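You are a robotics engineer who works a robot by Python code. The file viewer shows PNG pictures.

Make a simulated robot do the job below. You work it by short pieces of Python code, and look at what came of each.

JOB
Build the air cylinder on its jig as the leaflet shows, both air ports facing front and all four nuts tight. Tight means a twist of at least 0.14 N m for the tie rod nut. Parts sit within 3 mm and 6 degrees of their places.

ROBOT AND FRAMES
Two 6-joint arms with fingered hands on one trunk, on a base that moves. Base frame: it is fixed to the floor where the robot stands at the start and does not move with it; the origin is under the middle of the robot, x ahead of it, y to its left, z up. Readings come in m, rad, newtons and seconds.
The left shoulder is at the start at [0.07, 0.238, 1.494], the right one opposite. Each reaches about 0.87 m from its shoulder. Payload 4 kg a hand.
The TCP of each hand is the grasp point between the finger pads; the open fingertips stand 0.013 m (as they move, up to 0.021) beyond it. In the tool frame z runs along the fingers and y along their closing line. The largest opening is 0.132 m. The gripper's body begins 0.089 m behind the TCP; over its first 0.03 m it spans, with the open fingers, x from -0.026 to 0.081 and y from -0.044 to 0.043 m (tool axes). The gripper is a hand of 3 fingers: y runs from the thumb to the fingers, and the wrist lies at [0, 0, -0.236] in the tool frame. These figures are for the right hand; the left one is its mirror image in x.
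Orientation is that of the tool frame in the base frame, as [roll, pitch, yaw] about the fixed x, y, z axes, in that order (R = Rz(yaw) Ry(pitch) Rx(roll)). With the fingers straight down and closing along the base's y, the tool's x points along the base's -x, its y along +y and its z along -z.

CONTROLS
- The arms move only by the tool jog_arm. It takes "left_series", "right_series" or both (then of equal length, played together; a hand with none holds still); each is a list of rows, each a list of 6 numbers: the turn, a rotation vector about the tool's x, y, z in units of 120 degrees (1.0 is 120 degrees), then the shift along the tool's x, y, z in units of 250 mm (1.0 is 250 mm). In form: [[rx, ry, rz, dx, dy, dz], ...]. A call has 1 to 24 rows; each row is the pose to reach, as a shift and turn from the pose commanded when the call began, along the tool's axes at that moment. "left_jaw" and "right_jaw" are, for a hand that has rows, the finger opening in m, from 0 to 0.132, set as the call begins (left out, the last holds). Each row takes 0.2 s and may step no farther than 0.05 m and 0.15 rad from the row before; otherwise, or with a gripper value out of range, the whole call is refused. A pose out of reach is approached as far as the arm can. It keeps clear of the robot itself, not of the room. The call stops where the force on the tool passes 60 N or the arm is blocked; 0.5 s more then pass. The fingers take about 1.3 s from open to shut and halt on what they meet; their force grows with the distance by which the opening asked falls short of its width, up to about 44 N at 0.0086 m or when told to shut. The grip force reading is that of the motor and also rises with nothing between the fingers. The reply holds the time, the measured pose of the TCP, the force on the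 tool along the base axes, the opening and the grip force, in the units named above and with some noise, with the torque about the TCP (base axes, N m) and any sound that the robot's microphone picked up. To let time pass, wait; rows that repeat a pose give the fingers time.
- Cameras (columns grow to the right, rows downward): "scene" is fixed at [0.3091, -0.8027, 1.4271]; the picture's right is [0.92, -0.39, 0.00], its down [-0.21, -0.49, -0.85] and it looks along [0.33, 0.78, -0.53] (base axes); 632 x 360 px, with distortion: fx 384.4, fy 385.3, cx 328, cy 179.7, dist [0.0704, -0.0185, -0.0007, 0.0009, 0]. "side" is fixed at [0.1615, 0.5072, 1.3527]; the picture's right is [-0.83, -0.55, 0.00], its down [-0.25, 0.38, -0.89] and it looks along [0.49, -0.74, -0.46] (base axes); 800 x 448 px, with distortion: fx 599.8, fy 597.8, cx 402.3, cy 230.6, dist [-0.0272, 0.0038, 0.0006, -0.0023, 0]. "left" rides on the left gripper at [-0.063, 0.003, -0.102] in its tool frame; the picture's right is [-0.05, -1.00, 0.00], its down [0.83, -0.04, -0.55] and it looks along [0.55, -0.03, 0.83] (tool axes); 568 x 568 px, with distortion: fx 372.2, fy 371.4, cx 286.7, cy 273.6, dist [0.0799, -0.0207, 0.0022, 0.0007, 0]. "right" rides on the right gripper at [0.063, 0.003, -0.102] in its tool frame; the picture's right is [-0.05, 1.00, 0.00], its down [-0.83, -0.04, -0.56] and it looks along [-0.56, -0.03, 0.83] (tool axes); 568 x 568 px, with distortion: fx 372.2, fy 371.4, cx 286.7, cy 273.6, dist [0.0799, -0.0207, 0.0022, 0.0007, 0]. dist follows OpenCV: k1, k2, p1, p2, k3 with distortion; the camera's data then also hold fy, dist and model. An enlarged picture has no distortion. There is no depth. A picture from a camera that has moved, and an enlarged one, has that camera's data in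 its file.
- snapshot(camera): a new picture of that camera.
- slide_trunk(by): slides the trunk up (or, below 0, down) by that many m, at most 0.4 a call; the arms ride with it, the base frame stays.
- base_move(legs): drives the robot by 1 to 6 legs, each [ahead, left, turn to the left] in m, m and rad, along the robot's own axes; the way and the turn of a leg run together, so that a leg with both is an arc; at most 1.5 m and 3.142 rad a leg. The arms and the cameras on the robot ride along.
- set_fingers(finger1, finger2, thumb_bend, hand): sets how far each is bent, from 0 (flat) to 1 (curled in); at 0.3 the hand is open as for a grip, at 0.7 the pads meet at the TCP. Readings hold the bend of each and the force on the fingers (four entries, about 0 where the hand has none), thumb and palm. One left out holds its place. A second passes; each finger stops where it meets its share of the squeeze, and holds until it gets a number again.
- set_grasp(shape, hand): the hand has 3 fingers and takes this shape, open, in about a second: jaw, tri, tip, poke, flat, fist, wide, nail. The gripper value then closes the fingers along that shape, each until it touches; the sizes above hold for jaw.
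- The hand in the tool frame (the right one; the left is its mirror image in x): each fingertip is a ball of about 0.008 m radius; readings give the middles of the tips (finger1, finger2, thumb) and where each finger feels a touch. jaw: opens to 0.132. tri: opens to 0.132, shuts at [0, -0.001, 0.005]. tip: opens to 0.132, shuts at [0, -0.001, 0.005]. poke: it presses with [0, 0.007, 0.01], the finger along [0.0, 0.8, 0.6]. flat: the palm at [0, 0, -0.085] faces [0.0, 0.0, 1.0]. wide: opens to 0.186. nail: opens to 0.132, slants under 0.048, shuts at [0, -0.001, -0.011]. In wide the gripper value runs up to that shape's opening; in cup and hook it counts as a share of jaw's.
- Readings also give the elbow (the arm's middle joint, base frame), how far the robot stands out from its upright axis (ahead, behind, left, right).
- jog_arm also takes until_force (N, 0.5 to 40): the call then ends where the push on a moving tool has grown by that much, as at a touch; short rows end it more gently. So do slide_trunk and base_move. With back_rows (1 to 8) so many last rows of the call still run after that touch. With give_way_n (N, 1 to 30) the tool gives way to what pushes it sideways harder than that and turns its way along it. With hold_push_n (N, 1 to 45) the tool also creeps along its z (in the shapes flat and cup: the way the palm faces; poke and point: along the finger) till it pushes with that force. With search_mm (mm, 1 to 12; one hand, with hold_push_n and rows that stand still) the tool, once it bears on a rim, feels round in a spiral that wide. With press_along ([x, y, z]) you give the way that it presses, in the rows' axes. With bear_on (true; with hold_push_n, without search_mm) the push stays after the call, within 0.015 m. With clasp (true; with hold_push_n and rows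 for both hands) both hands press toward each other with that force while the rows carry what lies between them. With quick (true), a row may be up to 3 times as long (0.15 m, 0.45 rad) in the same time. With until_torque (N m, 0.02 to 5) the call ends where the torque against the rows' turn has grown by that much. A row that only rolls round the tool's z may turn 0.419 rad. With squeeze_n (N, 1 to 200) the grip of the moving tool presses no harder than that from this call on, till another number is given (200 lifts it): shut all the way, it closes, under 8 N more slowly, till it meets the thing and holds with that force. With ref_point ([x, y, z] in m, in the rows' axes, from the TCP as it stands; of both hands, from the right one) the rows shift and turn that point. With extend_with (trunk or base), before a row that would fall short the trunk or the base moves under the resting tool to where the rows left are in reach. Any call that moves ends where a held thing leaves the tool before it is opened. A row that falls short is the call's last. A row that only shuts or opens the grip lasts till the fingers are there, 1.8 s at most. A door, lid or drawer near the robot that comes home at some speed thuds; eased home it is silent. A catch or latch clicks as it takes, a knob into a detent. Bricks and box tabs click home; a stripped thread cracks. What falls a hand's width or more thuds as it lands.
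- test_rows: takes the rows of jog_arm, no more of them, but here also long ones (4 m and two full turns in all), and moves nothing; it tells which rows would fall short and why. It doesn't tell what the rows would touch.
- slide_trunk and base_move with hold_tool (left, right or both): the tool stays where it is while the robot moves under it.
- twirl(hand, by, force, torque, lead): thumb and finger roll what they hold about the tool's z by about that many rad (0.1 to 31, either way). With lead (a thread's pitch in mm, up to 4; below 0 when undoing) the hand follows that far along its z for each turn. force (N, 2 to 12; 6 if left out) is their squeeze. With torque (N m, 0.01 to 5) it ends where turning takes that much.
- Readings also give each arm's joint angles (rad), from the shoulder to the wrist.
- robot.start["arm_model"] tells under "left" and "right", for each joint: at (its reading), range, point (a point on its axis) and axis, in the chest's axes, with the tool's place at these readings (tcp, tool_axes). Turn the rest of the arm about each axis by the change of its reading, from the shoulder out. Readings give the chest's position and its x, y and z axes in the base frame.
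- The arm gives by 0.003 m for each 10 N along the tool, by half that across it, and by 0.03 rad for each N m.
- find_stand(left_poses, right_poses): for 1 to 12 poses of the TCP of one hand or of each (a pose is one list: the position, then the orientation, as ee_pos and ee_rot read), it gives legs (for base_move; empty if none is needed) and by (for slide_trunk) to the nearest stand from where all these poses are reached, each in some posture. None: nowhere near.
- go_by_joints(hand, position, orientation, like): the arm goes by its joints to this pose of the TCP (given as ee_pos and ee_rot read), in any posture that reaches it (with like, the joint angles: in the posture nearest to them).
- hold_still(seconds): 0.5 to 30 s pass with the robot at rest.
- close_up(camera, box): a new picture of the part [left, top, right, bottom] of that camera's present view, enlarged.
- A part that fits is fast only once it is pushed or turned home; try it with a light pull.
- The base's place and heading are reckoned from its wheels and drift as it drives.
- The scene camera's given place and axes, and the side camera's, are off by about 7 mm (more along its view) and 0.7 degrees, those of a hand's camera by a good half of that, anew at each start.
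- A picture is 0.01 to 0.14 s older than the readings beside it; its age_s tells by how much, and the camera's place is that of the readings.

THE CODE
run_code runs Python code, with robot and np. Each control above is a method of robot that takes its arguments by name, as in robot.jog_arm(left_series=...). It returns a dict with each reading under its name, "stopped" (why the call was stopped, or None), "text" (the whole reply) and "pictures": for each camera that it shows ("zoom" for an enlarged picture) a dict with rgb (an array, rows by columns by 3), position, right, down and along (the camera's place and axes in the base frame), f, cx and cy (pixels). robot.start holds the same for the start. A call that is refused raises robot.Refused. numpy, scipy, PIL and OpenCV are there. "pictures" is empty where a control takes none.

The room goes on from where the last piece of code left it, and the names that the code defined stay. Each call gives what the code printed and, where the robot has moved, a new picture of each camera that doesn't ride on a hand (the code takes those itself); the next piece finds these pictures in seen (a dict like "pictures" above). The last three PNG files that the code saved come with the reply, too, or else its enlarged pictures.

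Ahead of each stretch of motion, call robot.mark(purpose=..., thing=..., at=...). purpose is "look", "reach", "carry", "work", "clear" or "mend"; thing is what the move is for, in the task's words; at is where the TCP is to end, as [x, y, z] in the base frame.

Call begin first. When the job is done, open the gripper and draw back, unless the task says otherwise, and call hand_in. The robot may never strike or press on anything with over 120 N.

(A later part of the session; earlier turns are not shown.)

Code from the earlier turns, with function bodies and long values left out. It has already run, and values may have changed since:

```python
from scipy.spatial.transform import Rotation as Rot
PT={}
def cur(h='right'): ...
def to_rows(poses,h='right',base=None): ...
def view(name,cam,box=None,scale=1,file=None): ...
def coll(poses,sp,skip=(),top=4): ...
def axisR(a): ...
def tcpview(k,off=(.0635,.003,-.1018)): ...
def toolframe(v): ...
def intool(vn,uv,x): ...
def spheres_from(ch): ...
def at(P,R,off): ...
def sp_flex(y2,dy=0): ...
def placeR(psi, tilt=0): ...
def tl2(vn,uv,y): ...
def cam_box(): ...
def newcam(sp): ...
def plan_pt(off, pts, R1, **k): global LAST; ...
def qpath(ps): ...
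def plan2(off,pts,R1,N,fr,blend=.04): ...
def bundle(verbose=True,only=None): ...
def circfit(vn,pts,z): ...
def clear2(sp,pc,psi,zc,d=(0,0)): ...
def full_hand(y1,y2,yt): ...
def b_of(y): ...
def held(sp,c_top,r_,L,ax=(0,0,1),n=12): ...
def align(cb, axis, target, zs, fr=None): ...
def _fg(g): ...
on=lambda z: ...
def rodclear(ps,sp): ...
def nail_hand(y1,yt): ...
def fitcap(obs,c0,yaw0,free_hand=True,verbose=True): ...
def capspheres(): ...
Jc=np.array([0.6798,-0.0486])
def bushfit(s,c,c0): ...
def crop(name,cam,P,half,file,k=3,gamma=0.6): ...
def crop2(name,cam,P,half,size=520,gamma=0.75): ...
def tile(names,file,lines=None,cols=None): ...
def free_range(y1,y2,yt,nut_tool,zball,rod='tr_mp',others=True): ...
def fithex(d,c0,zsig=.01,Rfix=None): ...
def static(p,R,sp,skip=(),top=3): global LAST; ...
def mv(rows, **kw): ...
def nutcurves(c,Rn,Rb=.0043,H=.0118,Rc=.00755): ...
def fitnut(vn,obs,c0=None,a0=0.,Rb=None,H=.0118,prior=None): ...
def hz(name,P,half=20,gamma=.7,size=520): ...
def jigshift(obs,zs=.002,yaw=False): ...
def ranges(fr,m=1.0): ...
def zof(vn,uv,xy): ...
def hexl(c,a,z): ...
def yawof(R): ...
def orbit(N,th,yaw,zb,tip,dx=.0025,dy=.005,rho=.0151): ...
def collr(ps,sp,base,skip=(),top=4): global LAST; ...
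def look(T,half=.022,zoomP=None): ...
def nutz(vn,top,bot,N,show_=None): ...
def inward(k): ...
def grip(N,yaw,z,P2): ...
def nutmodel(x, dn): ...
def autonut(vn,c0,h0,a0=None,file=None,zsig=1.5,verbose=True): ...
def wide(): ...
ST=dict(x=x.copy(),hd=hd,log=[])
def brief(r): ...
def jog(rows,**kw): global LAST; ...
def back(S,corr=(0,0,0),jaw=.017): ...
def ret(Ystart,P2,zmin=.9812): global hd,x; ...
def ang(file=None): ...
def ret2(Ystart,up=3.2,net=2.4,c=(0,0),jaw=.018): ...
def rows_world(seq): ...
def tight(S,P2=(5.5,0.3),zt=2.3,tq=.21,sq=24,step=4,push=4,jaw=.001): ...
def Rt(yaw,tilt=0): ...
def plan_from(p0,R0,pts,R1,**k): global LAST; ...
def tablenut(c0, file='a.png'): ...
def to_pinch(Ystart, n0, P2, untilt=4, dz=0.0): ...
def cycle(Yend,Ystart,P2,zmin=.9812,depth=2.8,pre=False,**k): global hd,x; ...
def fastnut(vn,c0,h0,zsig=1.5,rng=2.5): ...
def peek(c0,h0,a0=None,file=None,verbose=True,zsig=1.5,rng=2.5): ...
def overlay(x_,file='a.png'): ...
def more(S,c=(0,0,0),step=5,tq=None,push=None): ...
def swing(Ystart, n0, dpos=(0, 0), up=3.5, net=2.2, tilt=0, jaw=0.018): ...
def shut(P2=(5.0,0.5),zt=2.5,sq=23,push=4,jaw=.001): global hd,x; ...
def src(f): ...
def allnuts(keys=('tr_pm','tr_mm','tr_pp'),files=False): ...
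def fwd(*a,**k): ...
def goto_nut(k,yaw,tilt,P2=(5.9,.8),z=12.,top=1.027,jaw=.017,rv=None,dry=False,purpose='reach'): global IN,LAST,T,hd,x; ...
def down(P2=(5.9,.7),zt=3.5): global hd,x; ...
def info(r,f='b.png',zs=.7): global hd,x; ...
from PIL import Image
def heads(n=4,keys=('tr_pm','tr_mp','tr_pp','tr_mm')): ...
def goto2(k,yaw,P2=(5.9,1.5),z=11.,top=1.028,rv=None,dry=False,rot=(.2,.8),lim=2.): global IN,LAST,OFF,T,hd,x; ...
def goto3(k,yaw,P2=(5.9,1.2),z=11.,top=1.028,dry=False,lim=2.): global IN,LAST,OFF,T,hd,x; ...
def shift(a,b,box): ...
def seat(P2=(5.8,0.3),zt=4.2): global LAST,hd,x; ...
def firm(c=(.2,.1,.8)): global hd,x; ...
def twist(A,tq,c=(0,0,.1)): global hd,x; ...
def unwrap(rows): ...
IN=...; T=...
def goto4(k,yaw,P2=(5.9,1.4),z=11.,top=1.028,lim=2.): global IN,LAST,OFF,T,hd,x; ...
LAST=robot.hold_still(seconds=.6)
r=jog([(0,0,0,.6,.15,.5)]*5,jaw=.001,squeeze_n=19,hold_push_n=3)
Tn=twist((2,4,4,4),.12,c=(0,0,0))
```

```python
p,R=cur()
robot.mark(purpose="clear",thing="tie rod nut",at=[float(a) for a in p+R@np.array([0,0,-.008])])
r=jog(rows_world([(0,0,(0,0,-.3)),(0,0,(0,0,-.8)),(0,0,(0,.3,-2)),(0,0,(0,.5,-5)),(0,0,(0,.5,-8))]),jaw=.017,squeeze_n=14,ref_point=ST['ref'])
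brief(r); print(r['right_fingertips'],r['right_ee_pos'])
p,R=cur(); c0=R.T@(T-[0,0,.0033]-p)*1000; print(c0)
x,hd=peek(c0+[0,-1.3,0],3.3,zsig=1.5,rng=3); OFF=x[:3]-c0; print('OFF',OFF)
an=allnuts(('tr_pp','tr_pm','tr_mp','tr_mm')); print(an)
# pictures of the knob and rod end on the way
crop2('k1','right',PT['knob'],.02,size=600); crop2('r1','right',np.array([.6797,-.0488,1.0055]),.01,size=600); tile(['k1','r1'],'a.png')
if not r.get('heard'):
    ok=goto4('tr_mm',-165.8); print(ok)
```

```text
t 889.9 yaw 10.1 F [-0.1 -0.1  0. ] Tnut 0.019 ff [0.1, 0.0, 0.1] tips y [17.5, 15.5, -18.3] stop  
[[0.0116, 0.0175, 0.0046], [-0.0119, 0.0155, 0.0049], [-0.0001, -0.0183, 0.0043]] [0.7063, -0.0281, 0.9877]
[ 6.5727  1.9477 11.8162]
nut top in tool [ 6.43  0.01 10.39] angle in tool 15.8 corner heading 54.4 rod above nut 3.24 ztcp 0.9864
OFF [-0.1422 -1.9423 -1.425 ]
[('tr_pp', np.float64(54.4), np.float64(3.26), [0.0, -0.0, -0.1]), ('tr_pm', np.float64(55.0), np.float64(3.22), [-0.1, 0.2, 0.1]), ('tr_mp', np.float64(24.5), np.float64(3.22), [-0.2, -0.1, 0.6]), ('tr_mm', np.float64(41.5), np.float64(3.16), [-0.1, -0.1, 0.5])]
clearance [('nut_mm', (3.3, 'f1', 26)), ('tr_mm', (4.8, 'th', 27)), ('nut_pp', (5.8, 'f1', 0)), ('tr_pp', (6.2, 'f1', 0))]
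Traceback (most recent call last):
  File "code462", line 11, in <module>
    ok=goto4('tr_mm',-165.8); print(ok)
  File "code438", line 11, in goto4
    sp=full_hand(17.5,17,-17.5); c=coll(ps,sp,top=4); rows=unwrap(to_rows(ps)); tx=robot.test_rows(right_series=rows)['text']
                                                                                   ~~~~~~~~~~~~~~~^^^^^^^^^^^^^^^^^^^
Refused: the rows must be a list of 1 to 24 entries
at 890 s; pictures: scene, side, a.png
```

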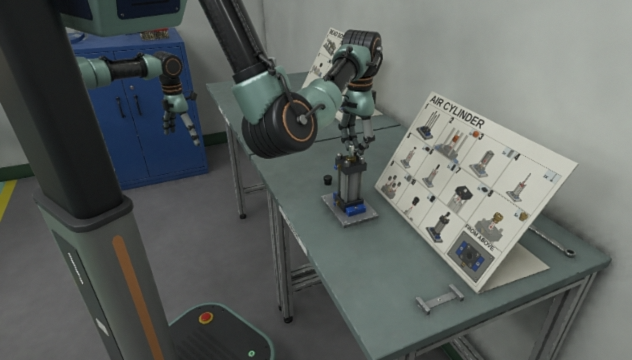

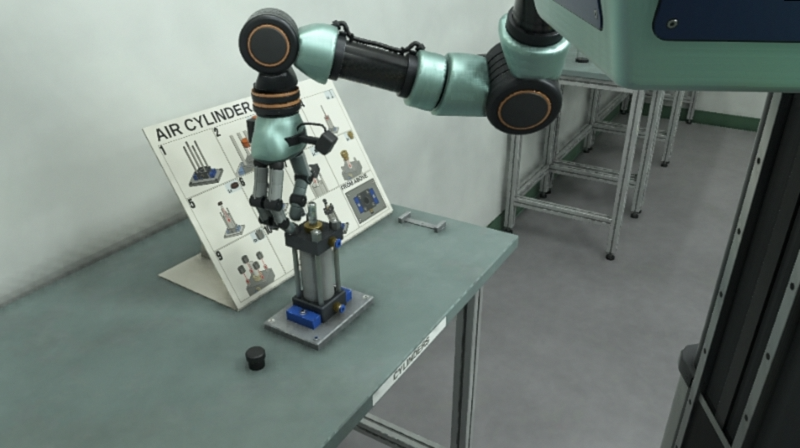

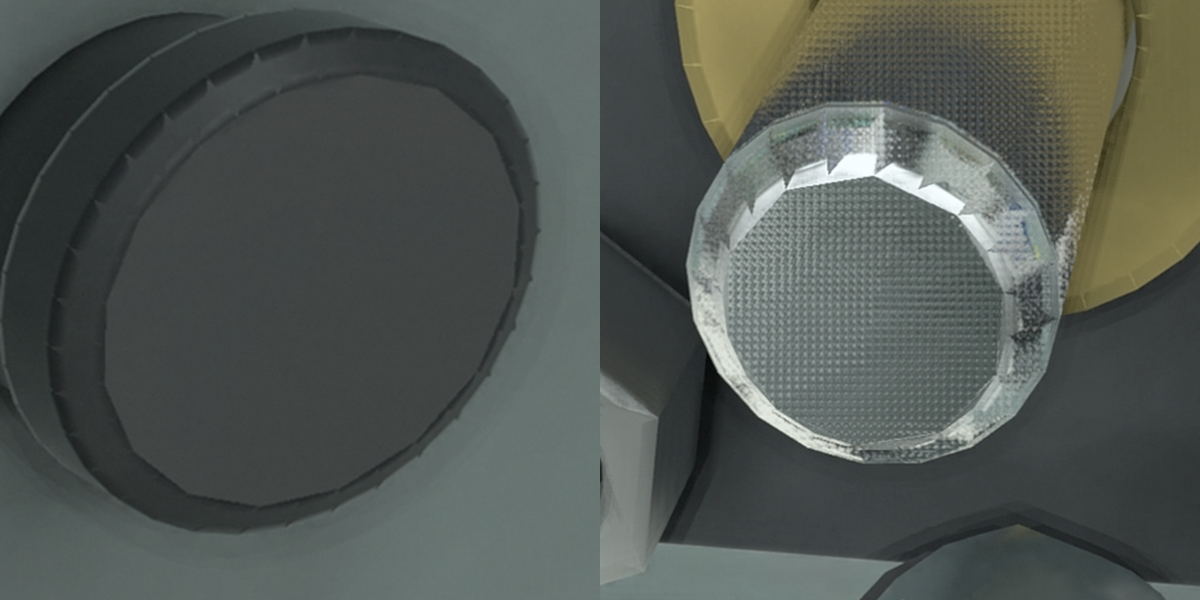

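```python
def goto5(k,yaw,P2=(5.9,1.4),z=11.,top=1.028,lim=2.,zt=5.3):
    global T,IN,x,hd,LAST,OFF
    p,R=cur(); Tn_=PT[k].copy(); R1=Rt(yaw,0); p1=at(Tn_-[0,0,.0033-z/1000],R1,np.r_[P2[0],P2[1],0]/1000)
    y0=np.degrees(yawof(R)); y0=y0-360 if y0>140 else y0
    rv=np.array([0,0,np.radians(yaw-y0)]); fix=Rot.from_matrix(R1@(Rot.from_rotvec(rv).as_matrix()@R).T).as_rotvec()
    n=max(5,int(np.ceil(abs(rv[2])/.147))); f=np.linspace(0,1,n+1)[1:]
    ps=[(np.r_[p[:2],p[2]+.3*(top-p[2])],R),(np.r_[p[:2],top-.008],R)] if p[2]<top-.01 else []
    for s in f:
        e=s*s*(3-2*s); ps.append((np.r_[p[:2]+(p1[:2]-p[:2])*e,top-.003+.006*np.sin(np.pi*s)],Rot.from_rotvec(fix*s).as_matrix()@Rot.from_rotvec(rv*s).as_matrix()@R))
    n1=len(ps)
    ps+=[(np.r_[p1[:2],p1[2]+(top-p1[2])*s],R1) for s in (.55,.2,0,0)]
    sp=full_hand(17.5,17,-17.5); c=coll(ps,sp,top=4)
    A,B=(ps,[]) if len(ps)<=24 else (ps[:24],ps[24:])
    rows=unwrap(to_rows(A)); tx=robot.test_rows(right_series=rows)['text']
    if c<lim or 'every row is in reach' not in tx: print(tx); return False
    robot.mark(purpose='reach',thing='tie rod nut',at=[float(v) for v in p1-[0,0,(z-4)/1000]])
    LAST=robot.jog_arm(right_series=rows,right_jaw=.017); T=Tn_; IN=np.degrees(np.arctan2(*(Jc-T[:2])[::-1])); brief(LAST)
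    if LAST['stopped']: return False
    if B: LAST=robot.jog_arm(right_series=to_rows(B,base=A[-1]),until_force=5); brief(LAST)
    if LAST['stopped']: return False
    p,R=cur(); c0=R.T@(T-[0,0,.0033]-p)*1000; print(c0); x,hd=peek(c0-[0,1.2,0],3.3,file='b.png',zsig=.6,rng=3); OFF=x[:3]-c0
    x[2]=(x[2]+c0[2])/2; down(P2=(5.9,.2),zt=zt)
    LAST=robot.hold_still(seconds=.5); x[:3]=[5.9,.2,zt]; info(LAST,zs=.8); return True
ok=goto5('tr_mm',-165.6); print(ok)
```

```text
clearance [('nut_mm', (3.3, 'f1', 25)), ('tr_mm', (4.8, 'th', 26)), ('nut_pp', (5.8, 'f1', 0)), ('tr_pp', (6.2, 'f1', 0))]
  t 895.1 yaw -165.7 F [-0.5  0.   0.2] Tnut -0.02 ff [0.1, 0.0, 0.0] tips y [17.5, 15.5, -18.3] stop  
  t 896.4 yaw -165.5 F [ 0.  -0.2  0.8] Tnut 0.001 ff [0.0, 0.0, 0.1] tips y [17.5, 15.5, -18.3] stop  
[ 6.2758  0.6534 10.9034]
nut top in tool [ 6.38  0.85 11.28] angle in tool 33.3 corner heading 41.1 rod above nut 3.38 ztcp 0.9871
  t 897.4 yaw -165.6 F [-0.4 -0.3 -0.3] Tnut 0.032 ff [0.1, 0.0, 0.0] tips y [17.5, 15.5, -18.3] stop  
nut top in tool [6.38 0.21 6.2 ] angle in tool 32.7 corner heading 41.7 rod above nut 3.34 ztcp 0.9821
  t 897.9 yaw -165.5 F [-0.7 -0.7  0.5] Tnut 0.014 ff [0.0, 0.0, 0.1] tips y [17.5, 15.5, -18.3] stop  
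   touch None T [-0.03, 0.01, 0.01] gf 0.1 tips z [4.6, 4.9, 4.3]
nut top in tool [6.32 0.23 5.97] angle in tool 32.9 corner heading 41.4 rod above nut 3.34 ztcp 0.9818
   by readings [6.8 1.5 5.2]
True
at 898 s; pictures: scene, side, b.png
```

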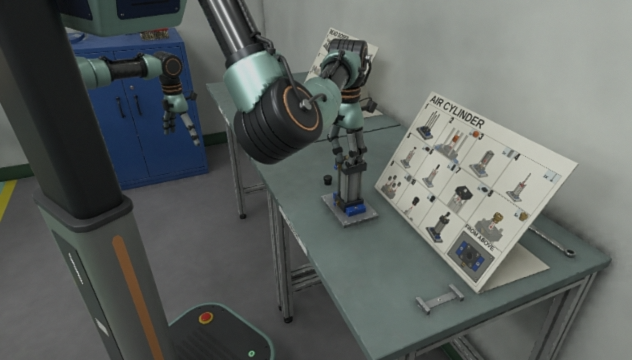

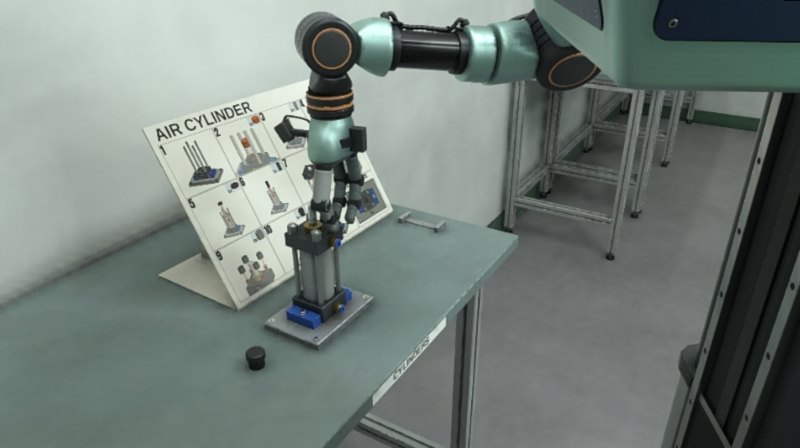

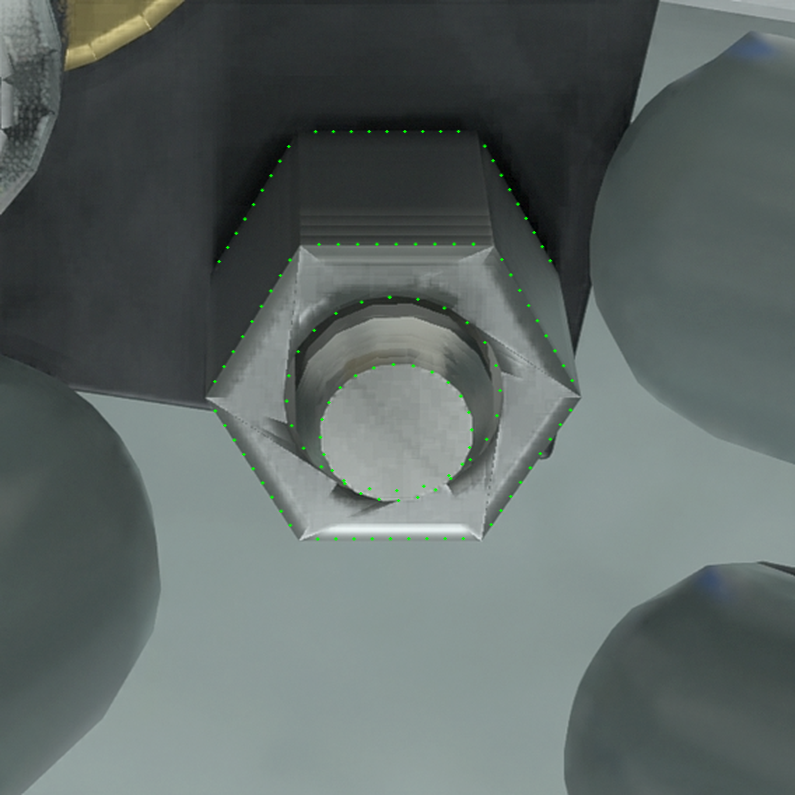

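```python
robot.mark(purpose='work',thing='tie rod nut',at=[float(a) for a in cur()[0]-[0,0,.001]])
r=jog([(0,0,0,x[0]-6.1,x[1]-.3,x[2]-5.2)]*8,jaw=.005,squeeze_n=12)
x[:3]=[6.3,.4,5.0]; ST['ref']=[.006,.0005,.005]; info(r,zs=.6); print(r['right_opening'], cur()[1].T@np.array(LAST['right_force']))
```

```text
t 900.3 yaw -165.5 F [ 0.1 -0.6  0.9] Tnut -0.016 ff [4.4, 0.0, 3.9] tips y [12.2, 7.4, -11.3] stop  
   touch [[0.0084, 0.0073, 0.0062], None, [0.003, -0.0043, 0.0043]] T [-0.02, -0.02, -0.02] gf 6.1 tips z [6.0, 4.3, 2.5]
nut top in tool [6.24 0.7  5.22] angle in tool 33.2 corner heading 41.2 rod above nut 3.46 ztcp 0.981
   by readings [ 6.8 -0.1  5.4]
0.0069 [-0.057   0.611  -0.8964]
at 900 s; pictures: scene, side, b.png
```

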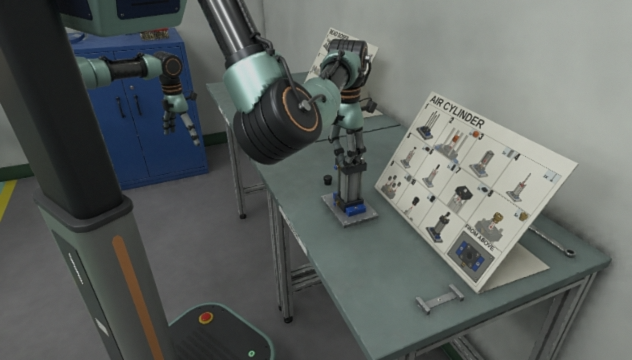

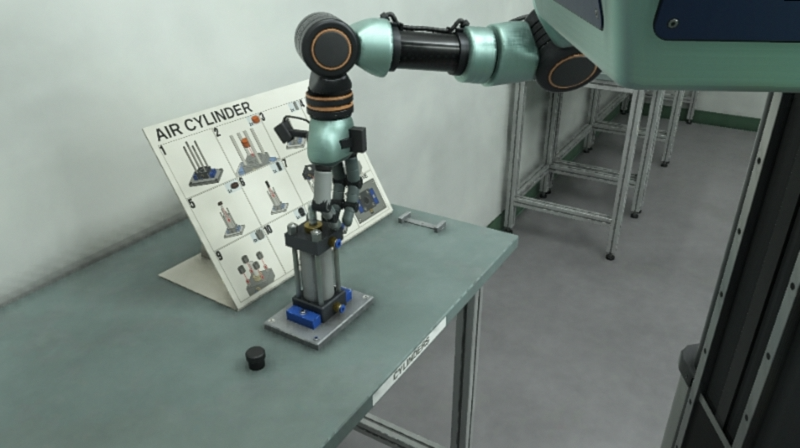

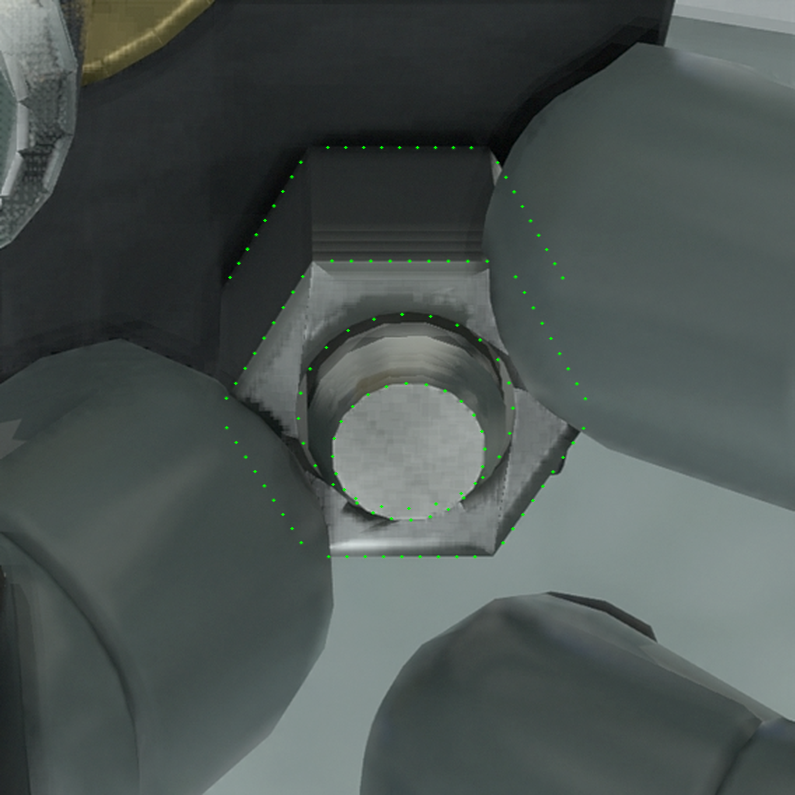

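```python
r=jog([(0,0,0,.1,.25,.5)]*5,jaw=.001,squeeze_n=19,hold_push_n=3)
brief(r); print('   ',r['right_ft_torque'],r.get('right_touch'),cur()[1].T@np.array(LAST['right_force']),r['right_fingertips'])
x,hd=peek([6.6,1.5,4.3],3.3,file='a.png',zsig=.7,rng=1.5); ST['ref']=[.0065,.0012,.005]
tp=np.array(r['right_fingertips'])*1000
if tp[0,1]-tp[2,1]>20 and 6<x[0]<7.6 and not r.get('heard'):
    Tn=twist((5,10,14,14),.33); print(Tn)
```

```text
t 901.9 yaw -165.5 F [-0.9  2.1  2.1] Tnut -0.033 ff [11.6, 0.1, 15.1] tips y [12.6, 0.0, -9.1] stop  
    [-0.05, 0.02, -0.02] [[0.0086, 0.0079, 0.0053], None, [0.0013, -0.0027, 0.0025]] [-0.3541 -2.2467 -2.1112] [[0.0126, 0.0126, 0.0056], [-0.0127, 0.0, 0.0014], [-0.0002, -0.0091, 0.0031]]
nut top in tool [6.38 1.33 4.6 ] angle in tool 33.5 corner heading 41.0 rod above nut 3.52 ztcp 0.9803
  t 902.9 yaw -179.5 F [-0.7  0.6  4.7] Tnut 0.167 ff [19.1, 0.0, 22.1] tips y [12.6, 0.0, -7.5] stop  
    [-0.01, -0.07, 0.17] [[0.0064, 0.0083, 0.0052], None, [0.0024, -0.0038, 0.0032]] [-0.6946 -0.6185 -4.6984]
nut top in tool [6.37 1.53 4.67] angle in tool 19.7 corner heading 40.8 rod above nut 3.54 ztcp 0.9803
0.16688368785891317
at 903 s; pictures: scene, side, a.png, b.png
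```

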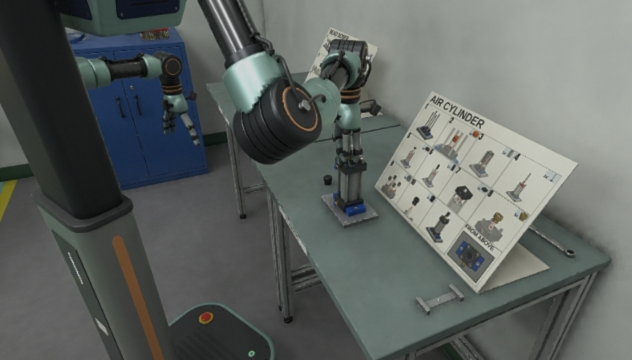

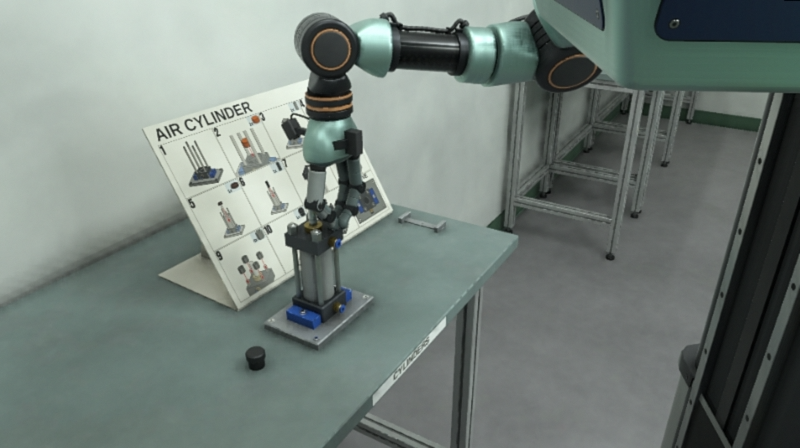

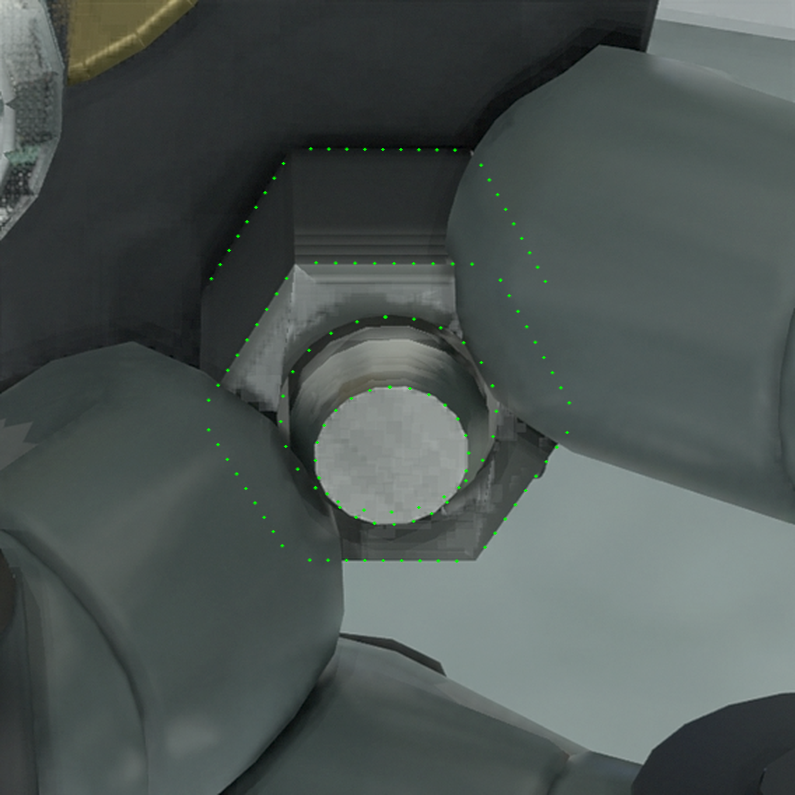

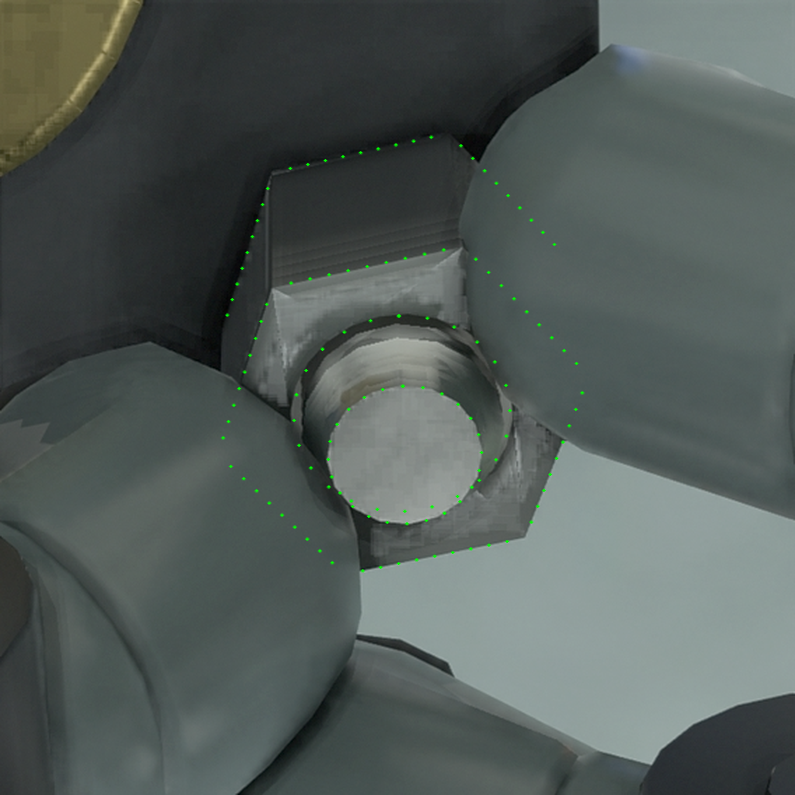

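```python
Tn=twist((2,4,4,4,4),.12,c=(0,0,0)); print(Tn)
```

```text
t 904.3 yaw 176.8 F [0.  1.2 3.6] Tnut 0.252 ff [22.0, 0.0, 25.5] tips y [12.6, 0.0, -7.5] stop  
    [-0.03, -0.06, 0.26] [[0.0074, 0.0089, 0.0049], None, [0.0033, -0.0039, 0.004]] [-0.0564 -1.2003 -3.5995]
nut top in tool [6.36 1.42 5.05] angle in tool 16.2 corner heading 40.6 rod above nut 3.5 ztcp 0.9808
0.25227468675664927
at 904 s; pictures: scene, side, b.png
```

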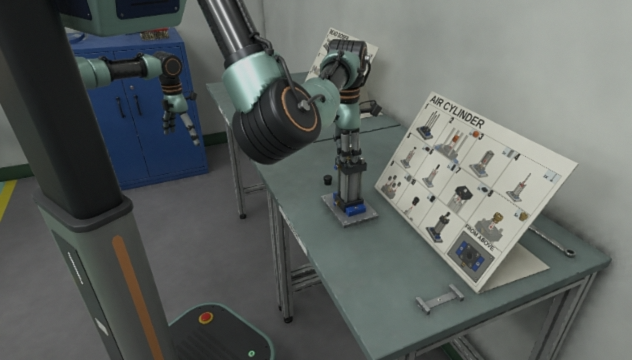

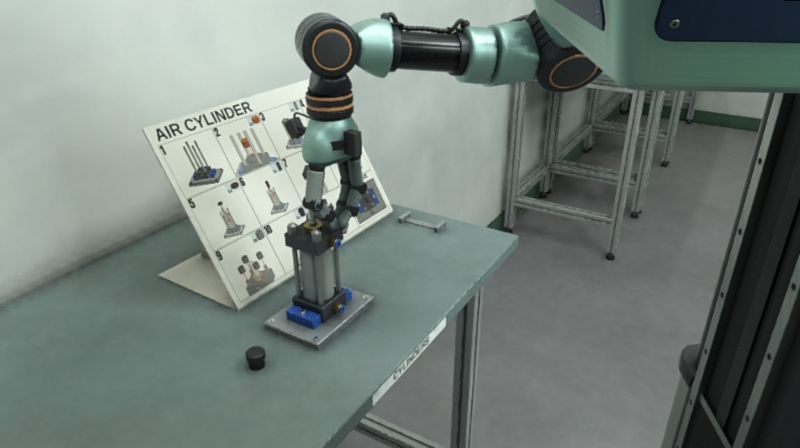

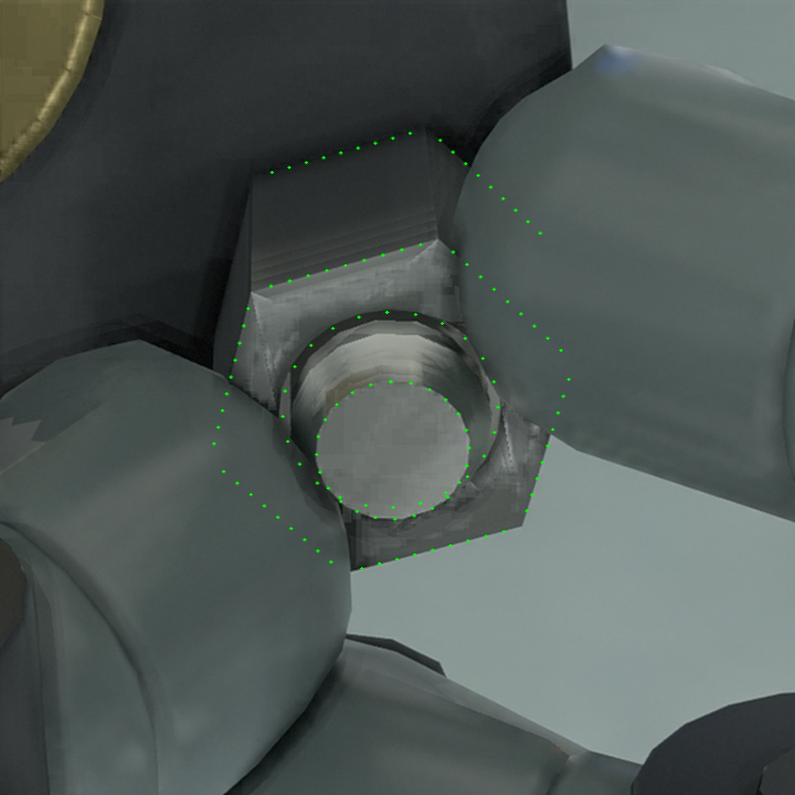

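```python
p,R=cur()
robot.mark(purpose="clear",thing="tie rod nut",at=[float(a) for a in p+R@np.array([0,0,-.008])])
r=jog(rows_world([(0,0,(0,0,-.3)),(0,0,(0,.2,-.8)),(0,0,(0,.5,-2)),(0,0,(0,1,-5)),(0,0,(0,1,-8))]),jaw=.017,squeeze_n=14,ref_point=ST['ref'])
brief(r); print(r['right_fingertips'],r['right_ee_pos'])
p,R=cur(); c0=R.T@(T-[0,0,.0033]-p)*1000; print(c0)
x,hd=peek(c0+[0,-.5,0],3.3,zsig=1.5,rng=3); OFF=x[:3]-c0; print('OFF',OFF)
for i in range(3):
    an=allnuts(('tr_mm','tr_pm','tr_pp','tr_mp'),files=(i==2)); print([(a[0],float(a[1]),float(a[2]),a[3]) for a in an])
view('h1','right',None,1.2); tile(['h1'],'a.png')
ims=[np.array(Image.open(k+'.png').convert('RGB').resize((500,500))) for k in ('tr_mm','tr_pm','tr_pp','tr_mp')]
Image.fromarray(np.vstack([np.hstack(ims[:2]),np.hstack(ims[2:])])).save('b.png')
```

```text
t 907.1 yaw 176.4 F [-0.1  1.4 -0.8] Tnut -0.019 ff [0.1, 0.0, 0.1] tips y [17.5, 16.1, -17.8] stop  
[[0.0119, 0.0175, 0.005], [-0.0118, 0.0161, 0.0052], [-0.0002, -0.0178, 0.0042]] [0.6532, -0.0689, 0.9865]
[ 7.0113  0.7351 10.5079]
nut top in tool [ 5.17 -0.35 12.76] angle in tool 14.9 corner heading 41.4 rod above nut 3.64 ztcp 0.9883
OFF [-1.8418 -1.0804  2.25  ]
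[('tr_mm', 41.5, 3.6, [0.0, 0.0, 0.0]), ('tr_pm', 54.9, 3.34, [1.4, -0.4, -2.5]), ('tr_pp', 54.9, 3.96, [0.3, -2.3, 2.9]), ('tr_mp', 26.0, 3.26, [-1.5, -1.6, 2.0])]
[('tr_mm', 41.5, 3.68, [0.0, 0.0, 0.0]), ('tr_pm', 54.9, 3.34, [1.4, -0.4, -2.5]), ('tr_pp', 54.9, 3.92, [0.3, -2.3, 2.9]), ('tr_mp', 26.0, 3.28, [-1.6, -1.8, 2.4])]
[('tr_mm', 41.5, 3.68, [0.0, 0.0, 0.0]), ('tr_pm', 54.9, 3.34, [1.4, -0.4, -2.5]), ('tr_pp', 54.9, 3.96, [0.3, -2.3, 2.9]), ('tr_mp', 26.1, 3.2, [-1.4, -1.5, 1.9])]
at 907 s; pictures: scene, side, tr_mp.png, a.png, b.png
```

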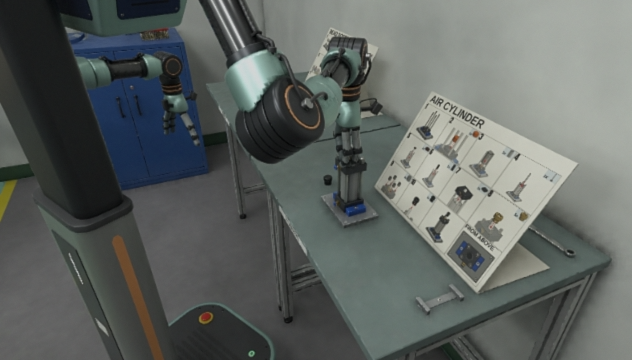

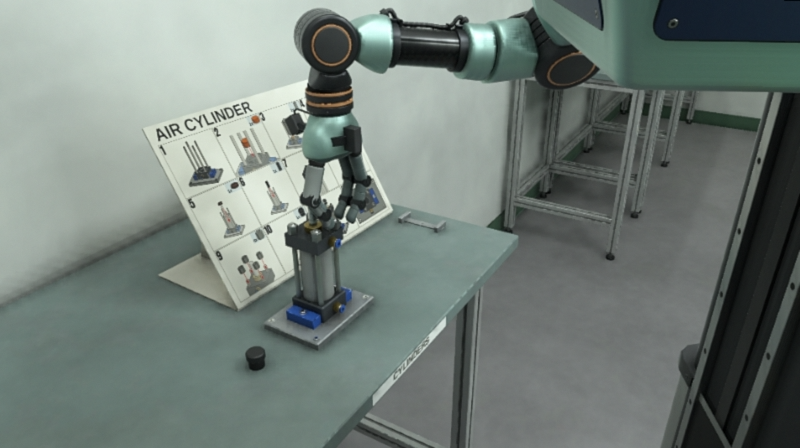

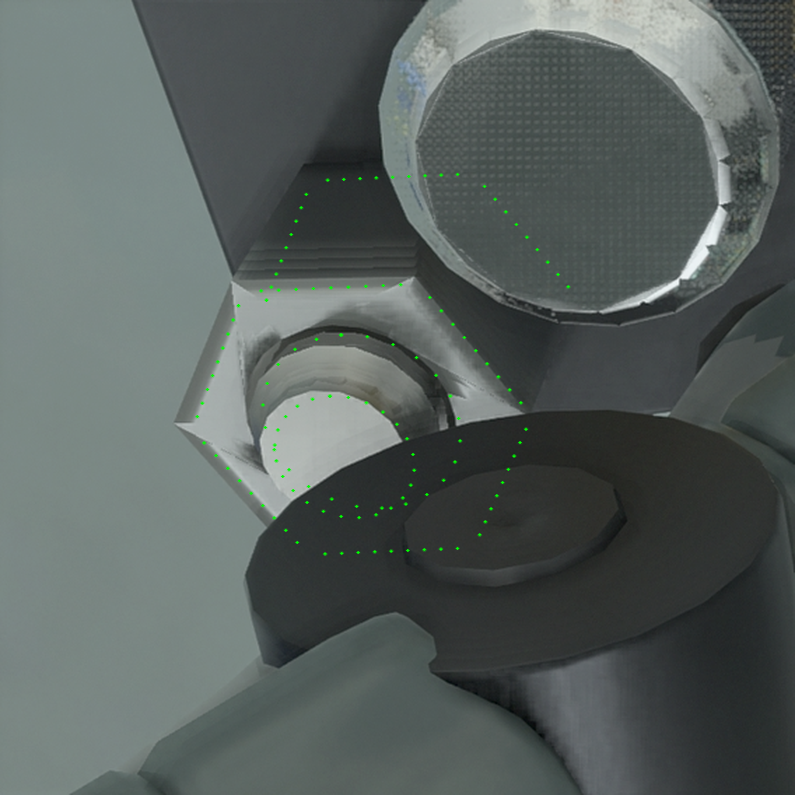

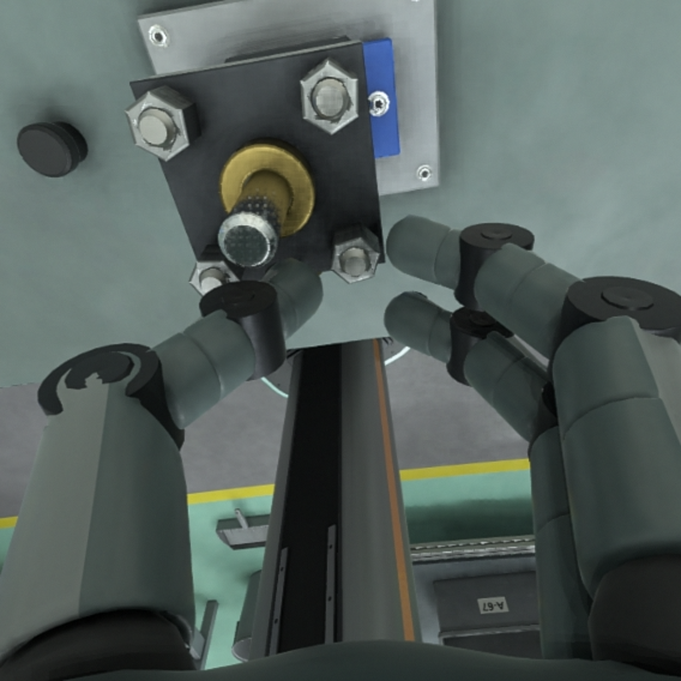

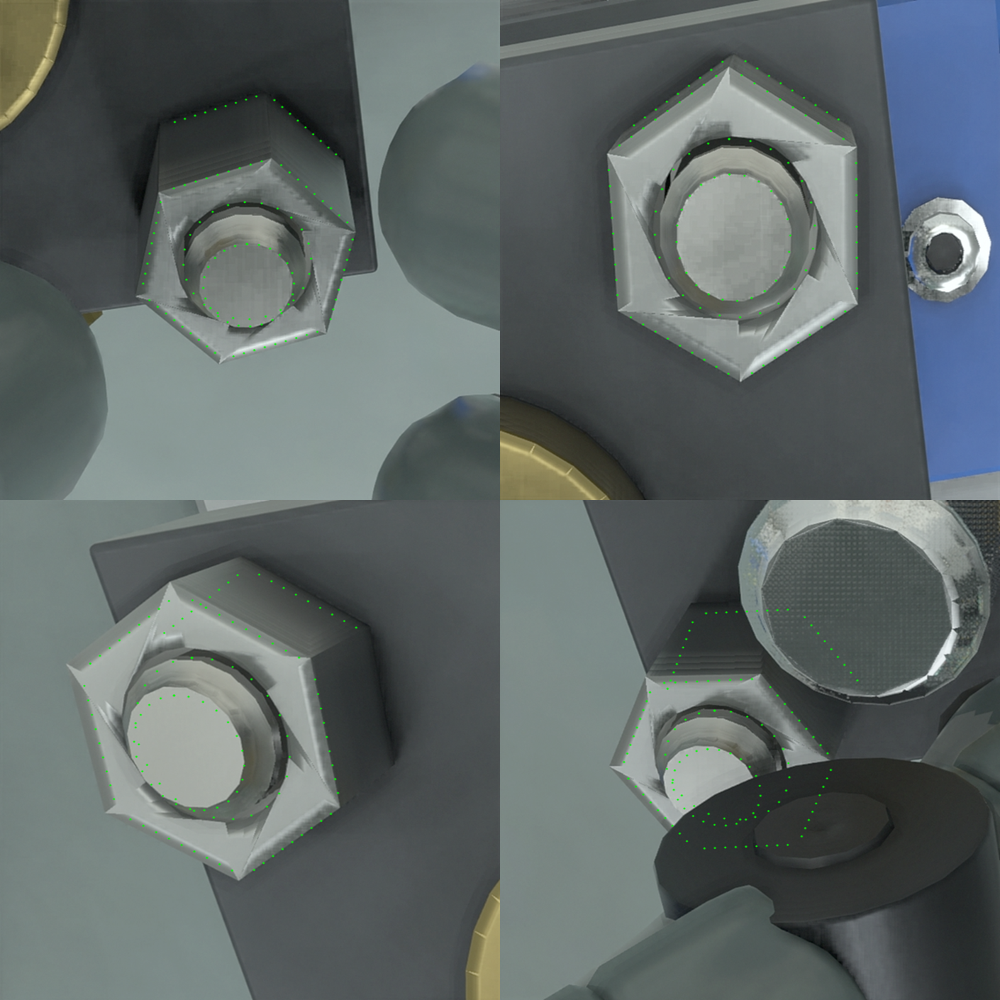

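```python
for k,ys in (('tr_pm',(-92,-32)),):
    for yaw in ys:
        for dy,op in ((0,(17.5,17,-17.5)),(0,(14,0,-9)),(-25,(14,0,-9)),(-25,(17.5,17,-17.5))):
            R1=Rt(yaw+dy,0); p1=at(PT[k]-[0,0,.0033],R1,np.r_[6.2,.5,4.2]/1000)
            print(k,yaw,dy,op,end=' '); static(p1,R1,full_hand(*op),skip=(k,'nut_'+k[3:]),top=5)
```

```text
tr_pm -92 0 (17.5, 17, -17.5) clearance [('capJ', (5.9, 'f1', 0)), ('prodJ', (17.0, 'th', 0)), ('bushJ', (20.7, 'f1', 0)), ('nut_pp', (25.2, 'f1', 0)), ('tubeJ', (27.9, 'f1', 0))]
tr_pm -92 0 (14, 0, -9) clearance [('capJ', (4.0, 'th', 0)), ('prodJ', (10.8, 'th', 0)), ('bushJ', (16.9, 'th', 0)), ('nut_pp', (23.6, 'f1', 0)), ('nut_mm', (24.4, 'th', 0))]
tr_pm -92 -25 (14, 0, -9) clearance [('prodJ', (3.2, 'th', 0)), ('capJ', (4.0, 'th', 0)), ('bushJ', (15.2, 'th', 0)), ('nut_mm', (19.9, 'f2', 0)), ('tr_mm', (23.2, 'f2', 0))]
tr_pm -92 -25 (17.5, 17, -17.5) clearance [('capJ', (6.0, 'f1', 0)), ('prodJ', (13.9, 'th', 0)), ('bushJ', (23.6, 'th', 0)), ('tubeJ', (30.0, 'f1', 0)), ('nut_mm', (32.3, 'th', 0))]
tr_pm -32 0 (17.5, 17, -17.5) clearance [('capJ', (2.8, 'f1', 0)), ('bushJ', (4.9, 'f1', 0)), ('nut_pp', (5.3, 'f1', 0)), ('tr_pp', (6.4, 'f1', 0)), ('prodJ', (11.7, 'f1', 0))]
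tr_pm -32 0 (14, 0, -9) clearance [('capJ', (2.8, 'f1', 0)), ('bushJ', (3.6, 'f1', 0)), ('nut_pp', (6.2, 'f1', 0)), ('tr_pp', (7.0, 'f1', 0)), ('prodJ', (10.3, 'f1', 0))]
tr_pm -32 -25 (14, 0, -9) clearance [('capJ', (2.8, 'f1', 0)), ('bushJ', (9.9, 'f1', 0)), ('nut_pp', (14.5, 'f1', 0)), ('prodJ', (16.6, 'f1', 0)), ('tr_pp', (17.5, 'f1', 0))]
tr_pm -32 -25 (17.5, 17, -17.5) clearance [('capJ', (3.2, 'f1', 0)), ('bushJ', (12.3, 'f1', 0)), ('nut_pp', (14.3, 'f1', 0)), ('tr_pp', (17.5, 'f1', 0)), ('prodJ', (19.1, 'f1', 0))]
at 907 s; pictures: none, as the robot has not moved
```

```python
ok=goto5('tr_pm',-32.1); print(ok)
```

```text
clearance [('nut_pm', (3.2, 'f1', 22)), ('tr_pm', (4.8, 'th', 23)), ('nut_mm', (5.8, 'f1', 0)), ('tr_mm', (6.6, 'f1', 0))]
  t 912.1 yaw -32.2 F [-0.1  1.1 -0.3] Tnut 0.005 ff [0.0, 0.0, 0.1] tips y [17.5, 16.1, -17.8] stop  
[ 7.1736  0.6962 10.4866]
nut top in tool [ 7.21 -0.03 11.76] angle in tool 33.2 corner heading 54.7 rod above nut 3.2 ztcp 0.9878
  t 913.0 yaw -32.2 F [ 0.2 -0.3  0.6] Tnut -0.001 ff [0.0, 0.0, 0.0] tips y [17.5, 16.1, -17.8] stop  
nut top in tool [6.55 0.73 6.2 ] angle in tool 33.2 corner heading 54.7 rod above nut 3.24 ztcp 0.9822
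  t 913.5 yaw -32.1 F [-0.3 -0.9 -0.1] Tnut 0.004 ff [0.0, 0.0, 0.1] tips y [17.5, 16.1, -17.8] stop  
   touch None T [0.0, 0.02, 0.01] gf 0.1 tips z [5.0, 5.2, 4.2]
nut top in tool [6.34 0.27 5.22] angle in tool 32.9 corner heading 54.9 rod above nut 3.22 ztcp 0.9812
   by readings [8.2 0.9 6.4]
True
at 914 s; pictures: scene, side, b.png
```

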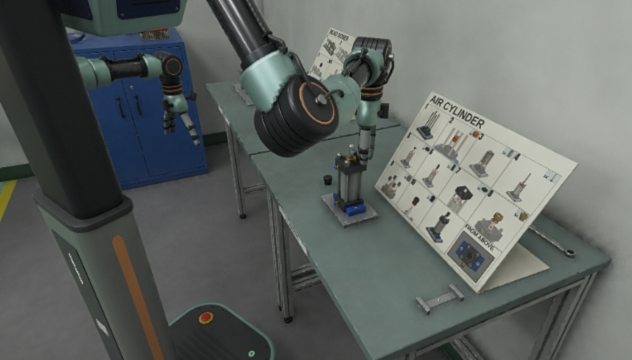

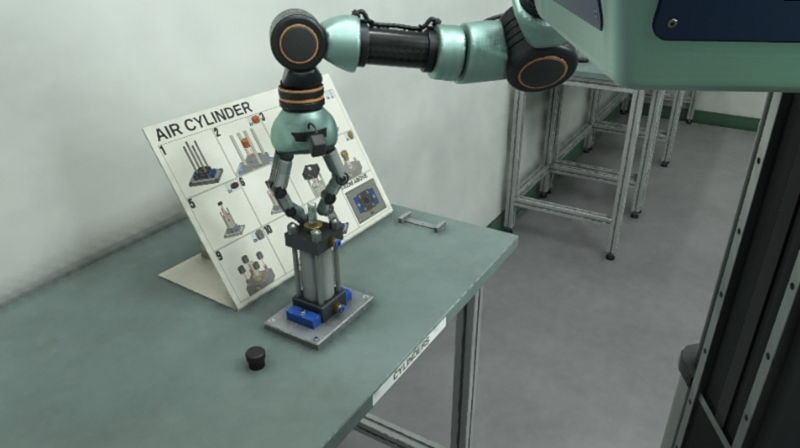

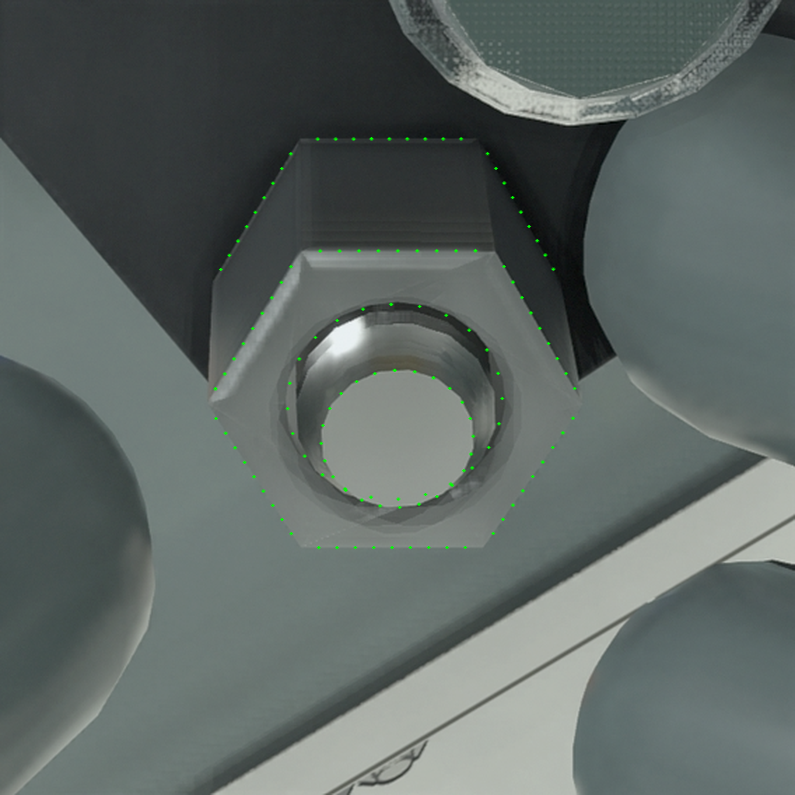

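```python
robot.mark(purpose='work',thing='tie rod nut',at=[float(a) for a in cur()[0]-[0,0,.001]])
r=jog([(0,0,0,x[0]-6.1,x[1]-.3,.2)]*8,jaw=.005,squeeze_n=12)
x[:3]=[6.3,.4,5.0]; ST['ref']=[.006,.0005,.005]; info(r,zs=.6); print(r['right_opening'], cur()[1].T@np.array(LAST['right_force']))
```

```text
t 915.7 yaw -32.1 F [-0.1  0.3  0. ] Tnut -0.049 ff [3.0, 0.0, 2.9] tips y [13.1, 8.8, -10.4] stop  
   touch [[0.0089, 0.0066, 0.0049], None, [0.0031, -0.0057, 0.0055]] T [0.04, 0.02, -0.05] gf 5.6 tips z [5.2, 4.1, 2.4]
nut top in tool [6.32 0.21 5.52] angle in tool 33.2 corner heading 54.7 rod above nut 3.48 ztcp 0.9812
   by readings [8.1 0.9 6.4]
0.0078 [0.244  0.2012 0.0015]
at 916 s; pictures: scene, side, b.png
```

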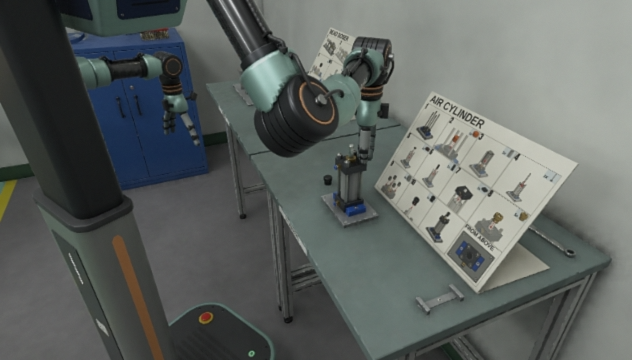

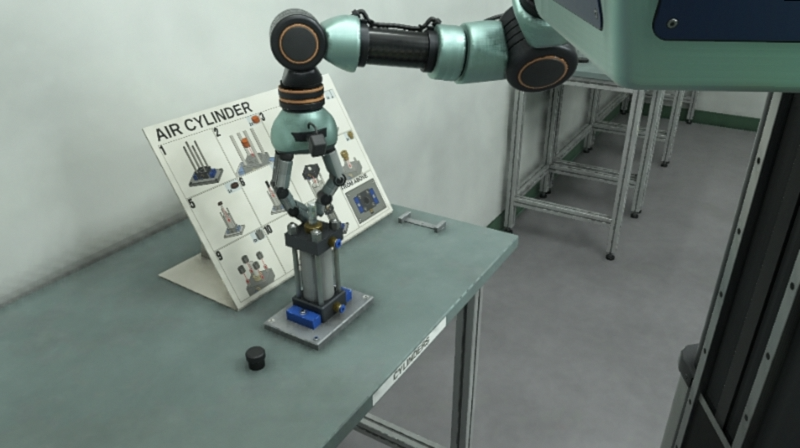

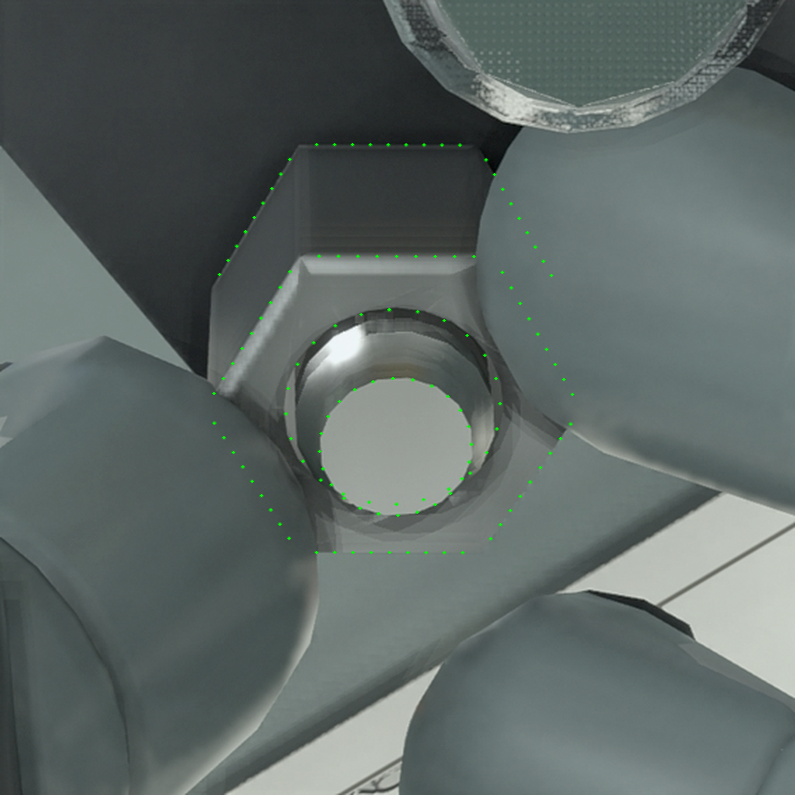

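```python
r=jog([(0,0,0,.15,-.1,.7)]*5,jaw=.001,squeeze_n=19,hold_push_n=3)
brief(r); print('   ',r['right_ft_torque'],r.get('right_touch'),cur()[1].T@np.array(LAST['right_force']),r['right_fingertips'])
x,hd=peek([6.6,1.5,4.3],3.3,file='a.png',zsig=.7,rng=1.5); ST['ref']=[.0065,.0012,.005]
tp=np.array(r['right_fingertips'])*1000
if tp[0,1]-tp[2,1]>20 and 6<x[0]<7.6 and not r.get('heard'):
    Tn=twist((5,10,14,14),.33); print(Tn)
```

```text
t 917.3 yaw -32.1 F [-0.5 -2.1  3. ] Tnut -0.042 ff [11.6, 0.0, 15.3] tips y [12.4, 0.0, -8.9] stop  
    [0.05, 0.01, -0.03] [[0.0084, 0.0082, 0.0053], None, [0.0019, -0.0046, 0.0041]] [-0.682  -2.0343 -3.0094] [[0.0116, 0.0124, 0.0058], [-0.0119, 0.0, 0.0], [-0.0001, -0.0089, 0.0025]]
nut top in tool [6.41 1.   4.37] angle in tool 32.9 corner heading 54.9 rod above nut 3.48 ztcp 0.9801
  t 918.4 yaw -45.8 F [-0.2 -3.   5.3] Tnut 0.168 ff [18.6, 0.1, 23.2] tips y [12.4, 0.0, -8.9] stop  
    [0.03, 0.02, 0.18] [[0.0079, 0.0077, 0.0058], None, [0.0035, -0.005, 0.0029]] [-1.98   -2.2153 -5.32  ]
nut top in tool [6.48 0.93 4.3 ] angle in tool 19.9 corner heading 54.3 rod above nut 3.56 ztcp 0.9799
0.16785991943005868
at 918 s; pictures: scene, side, a.png, b.png
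```

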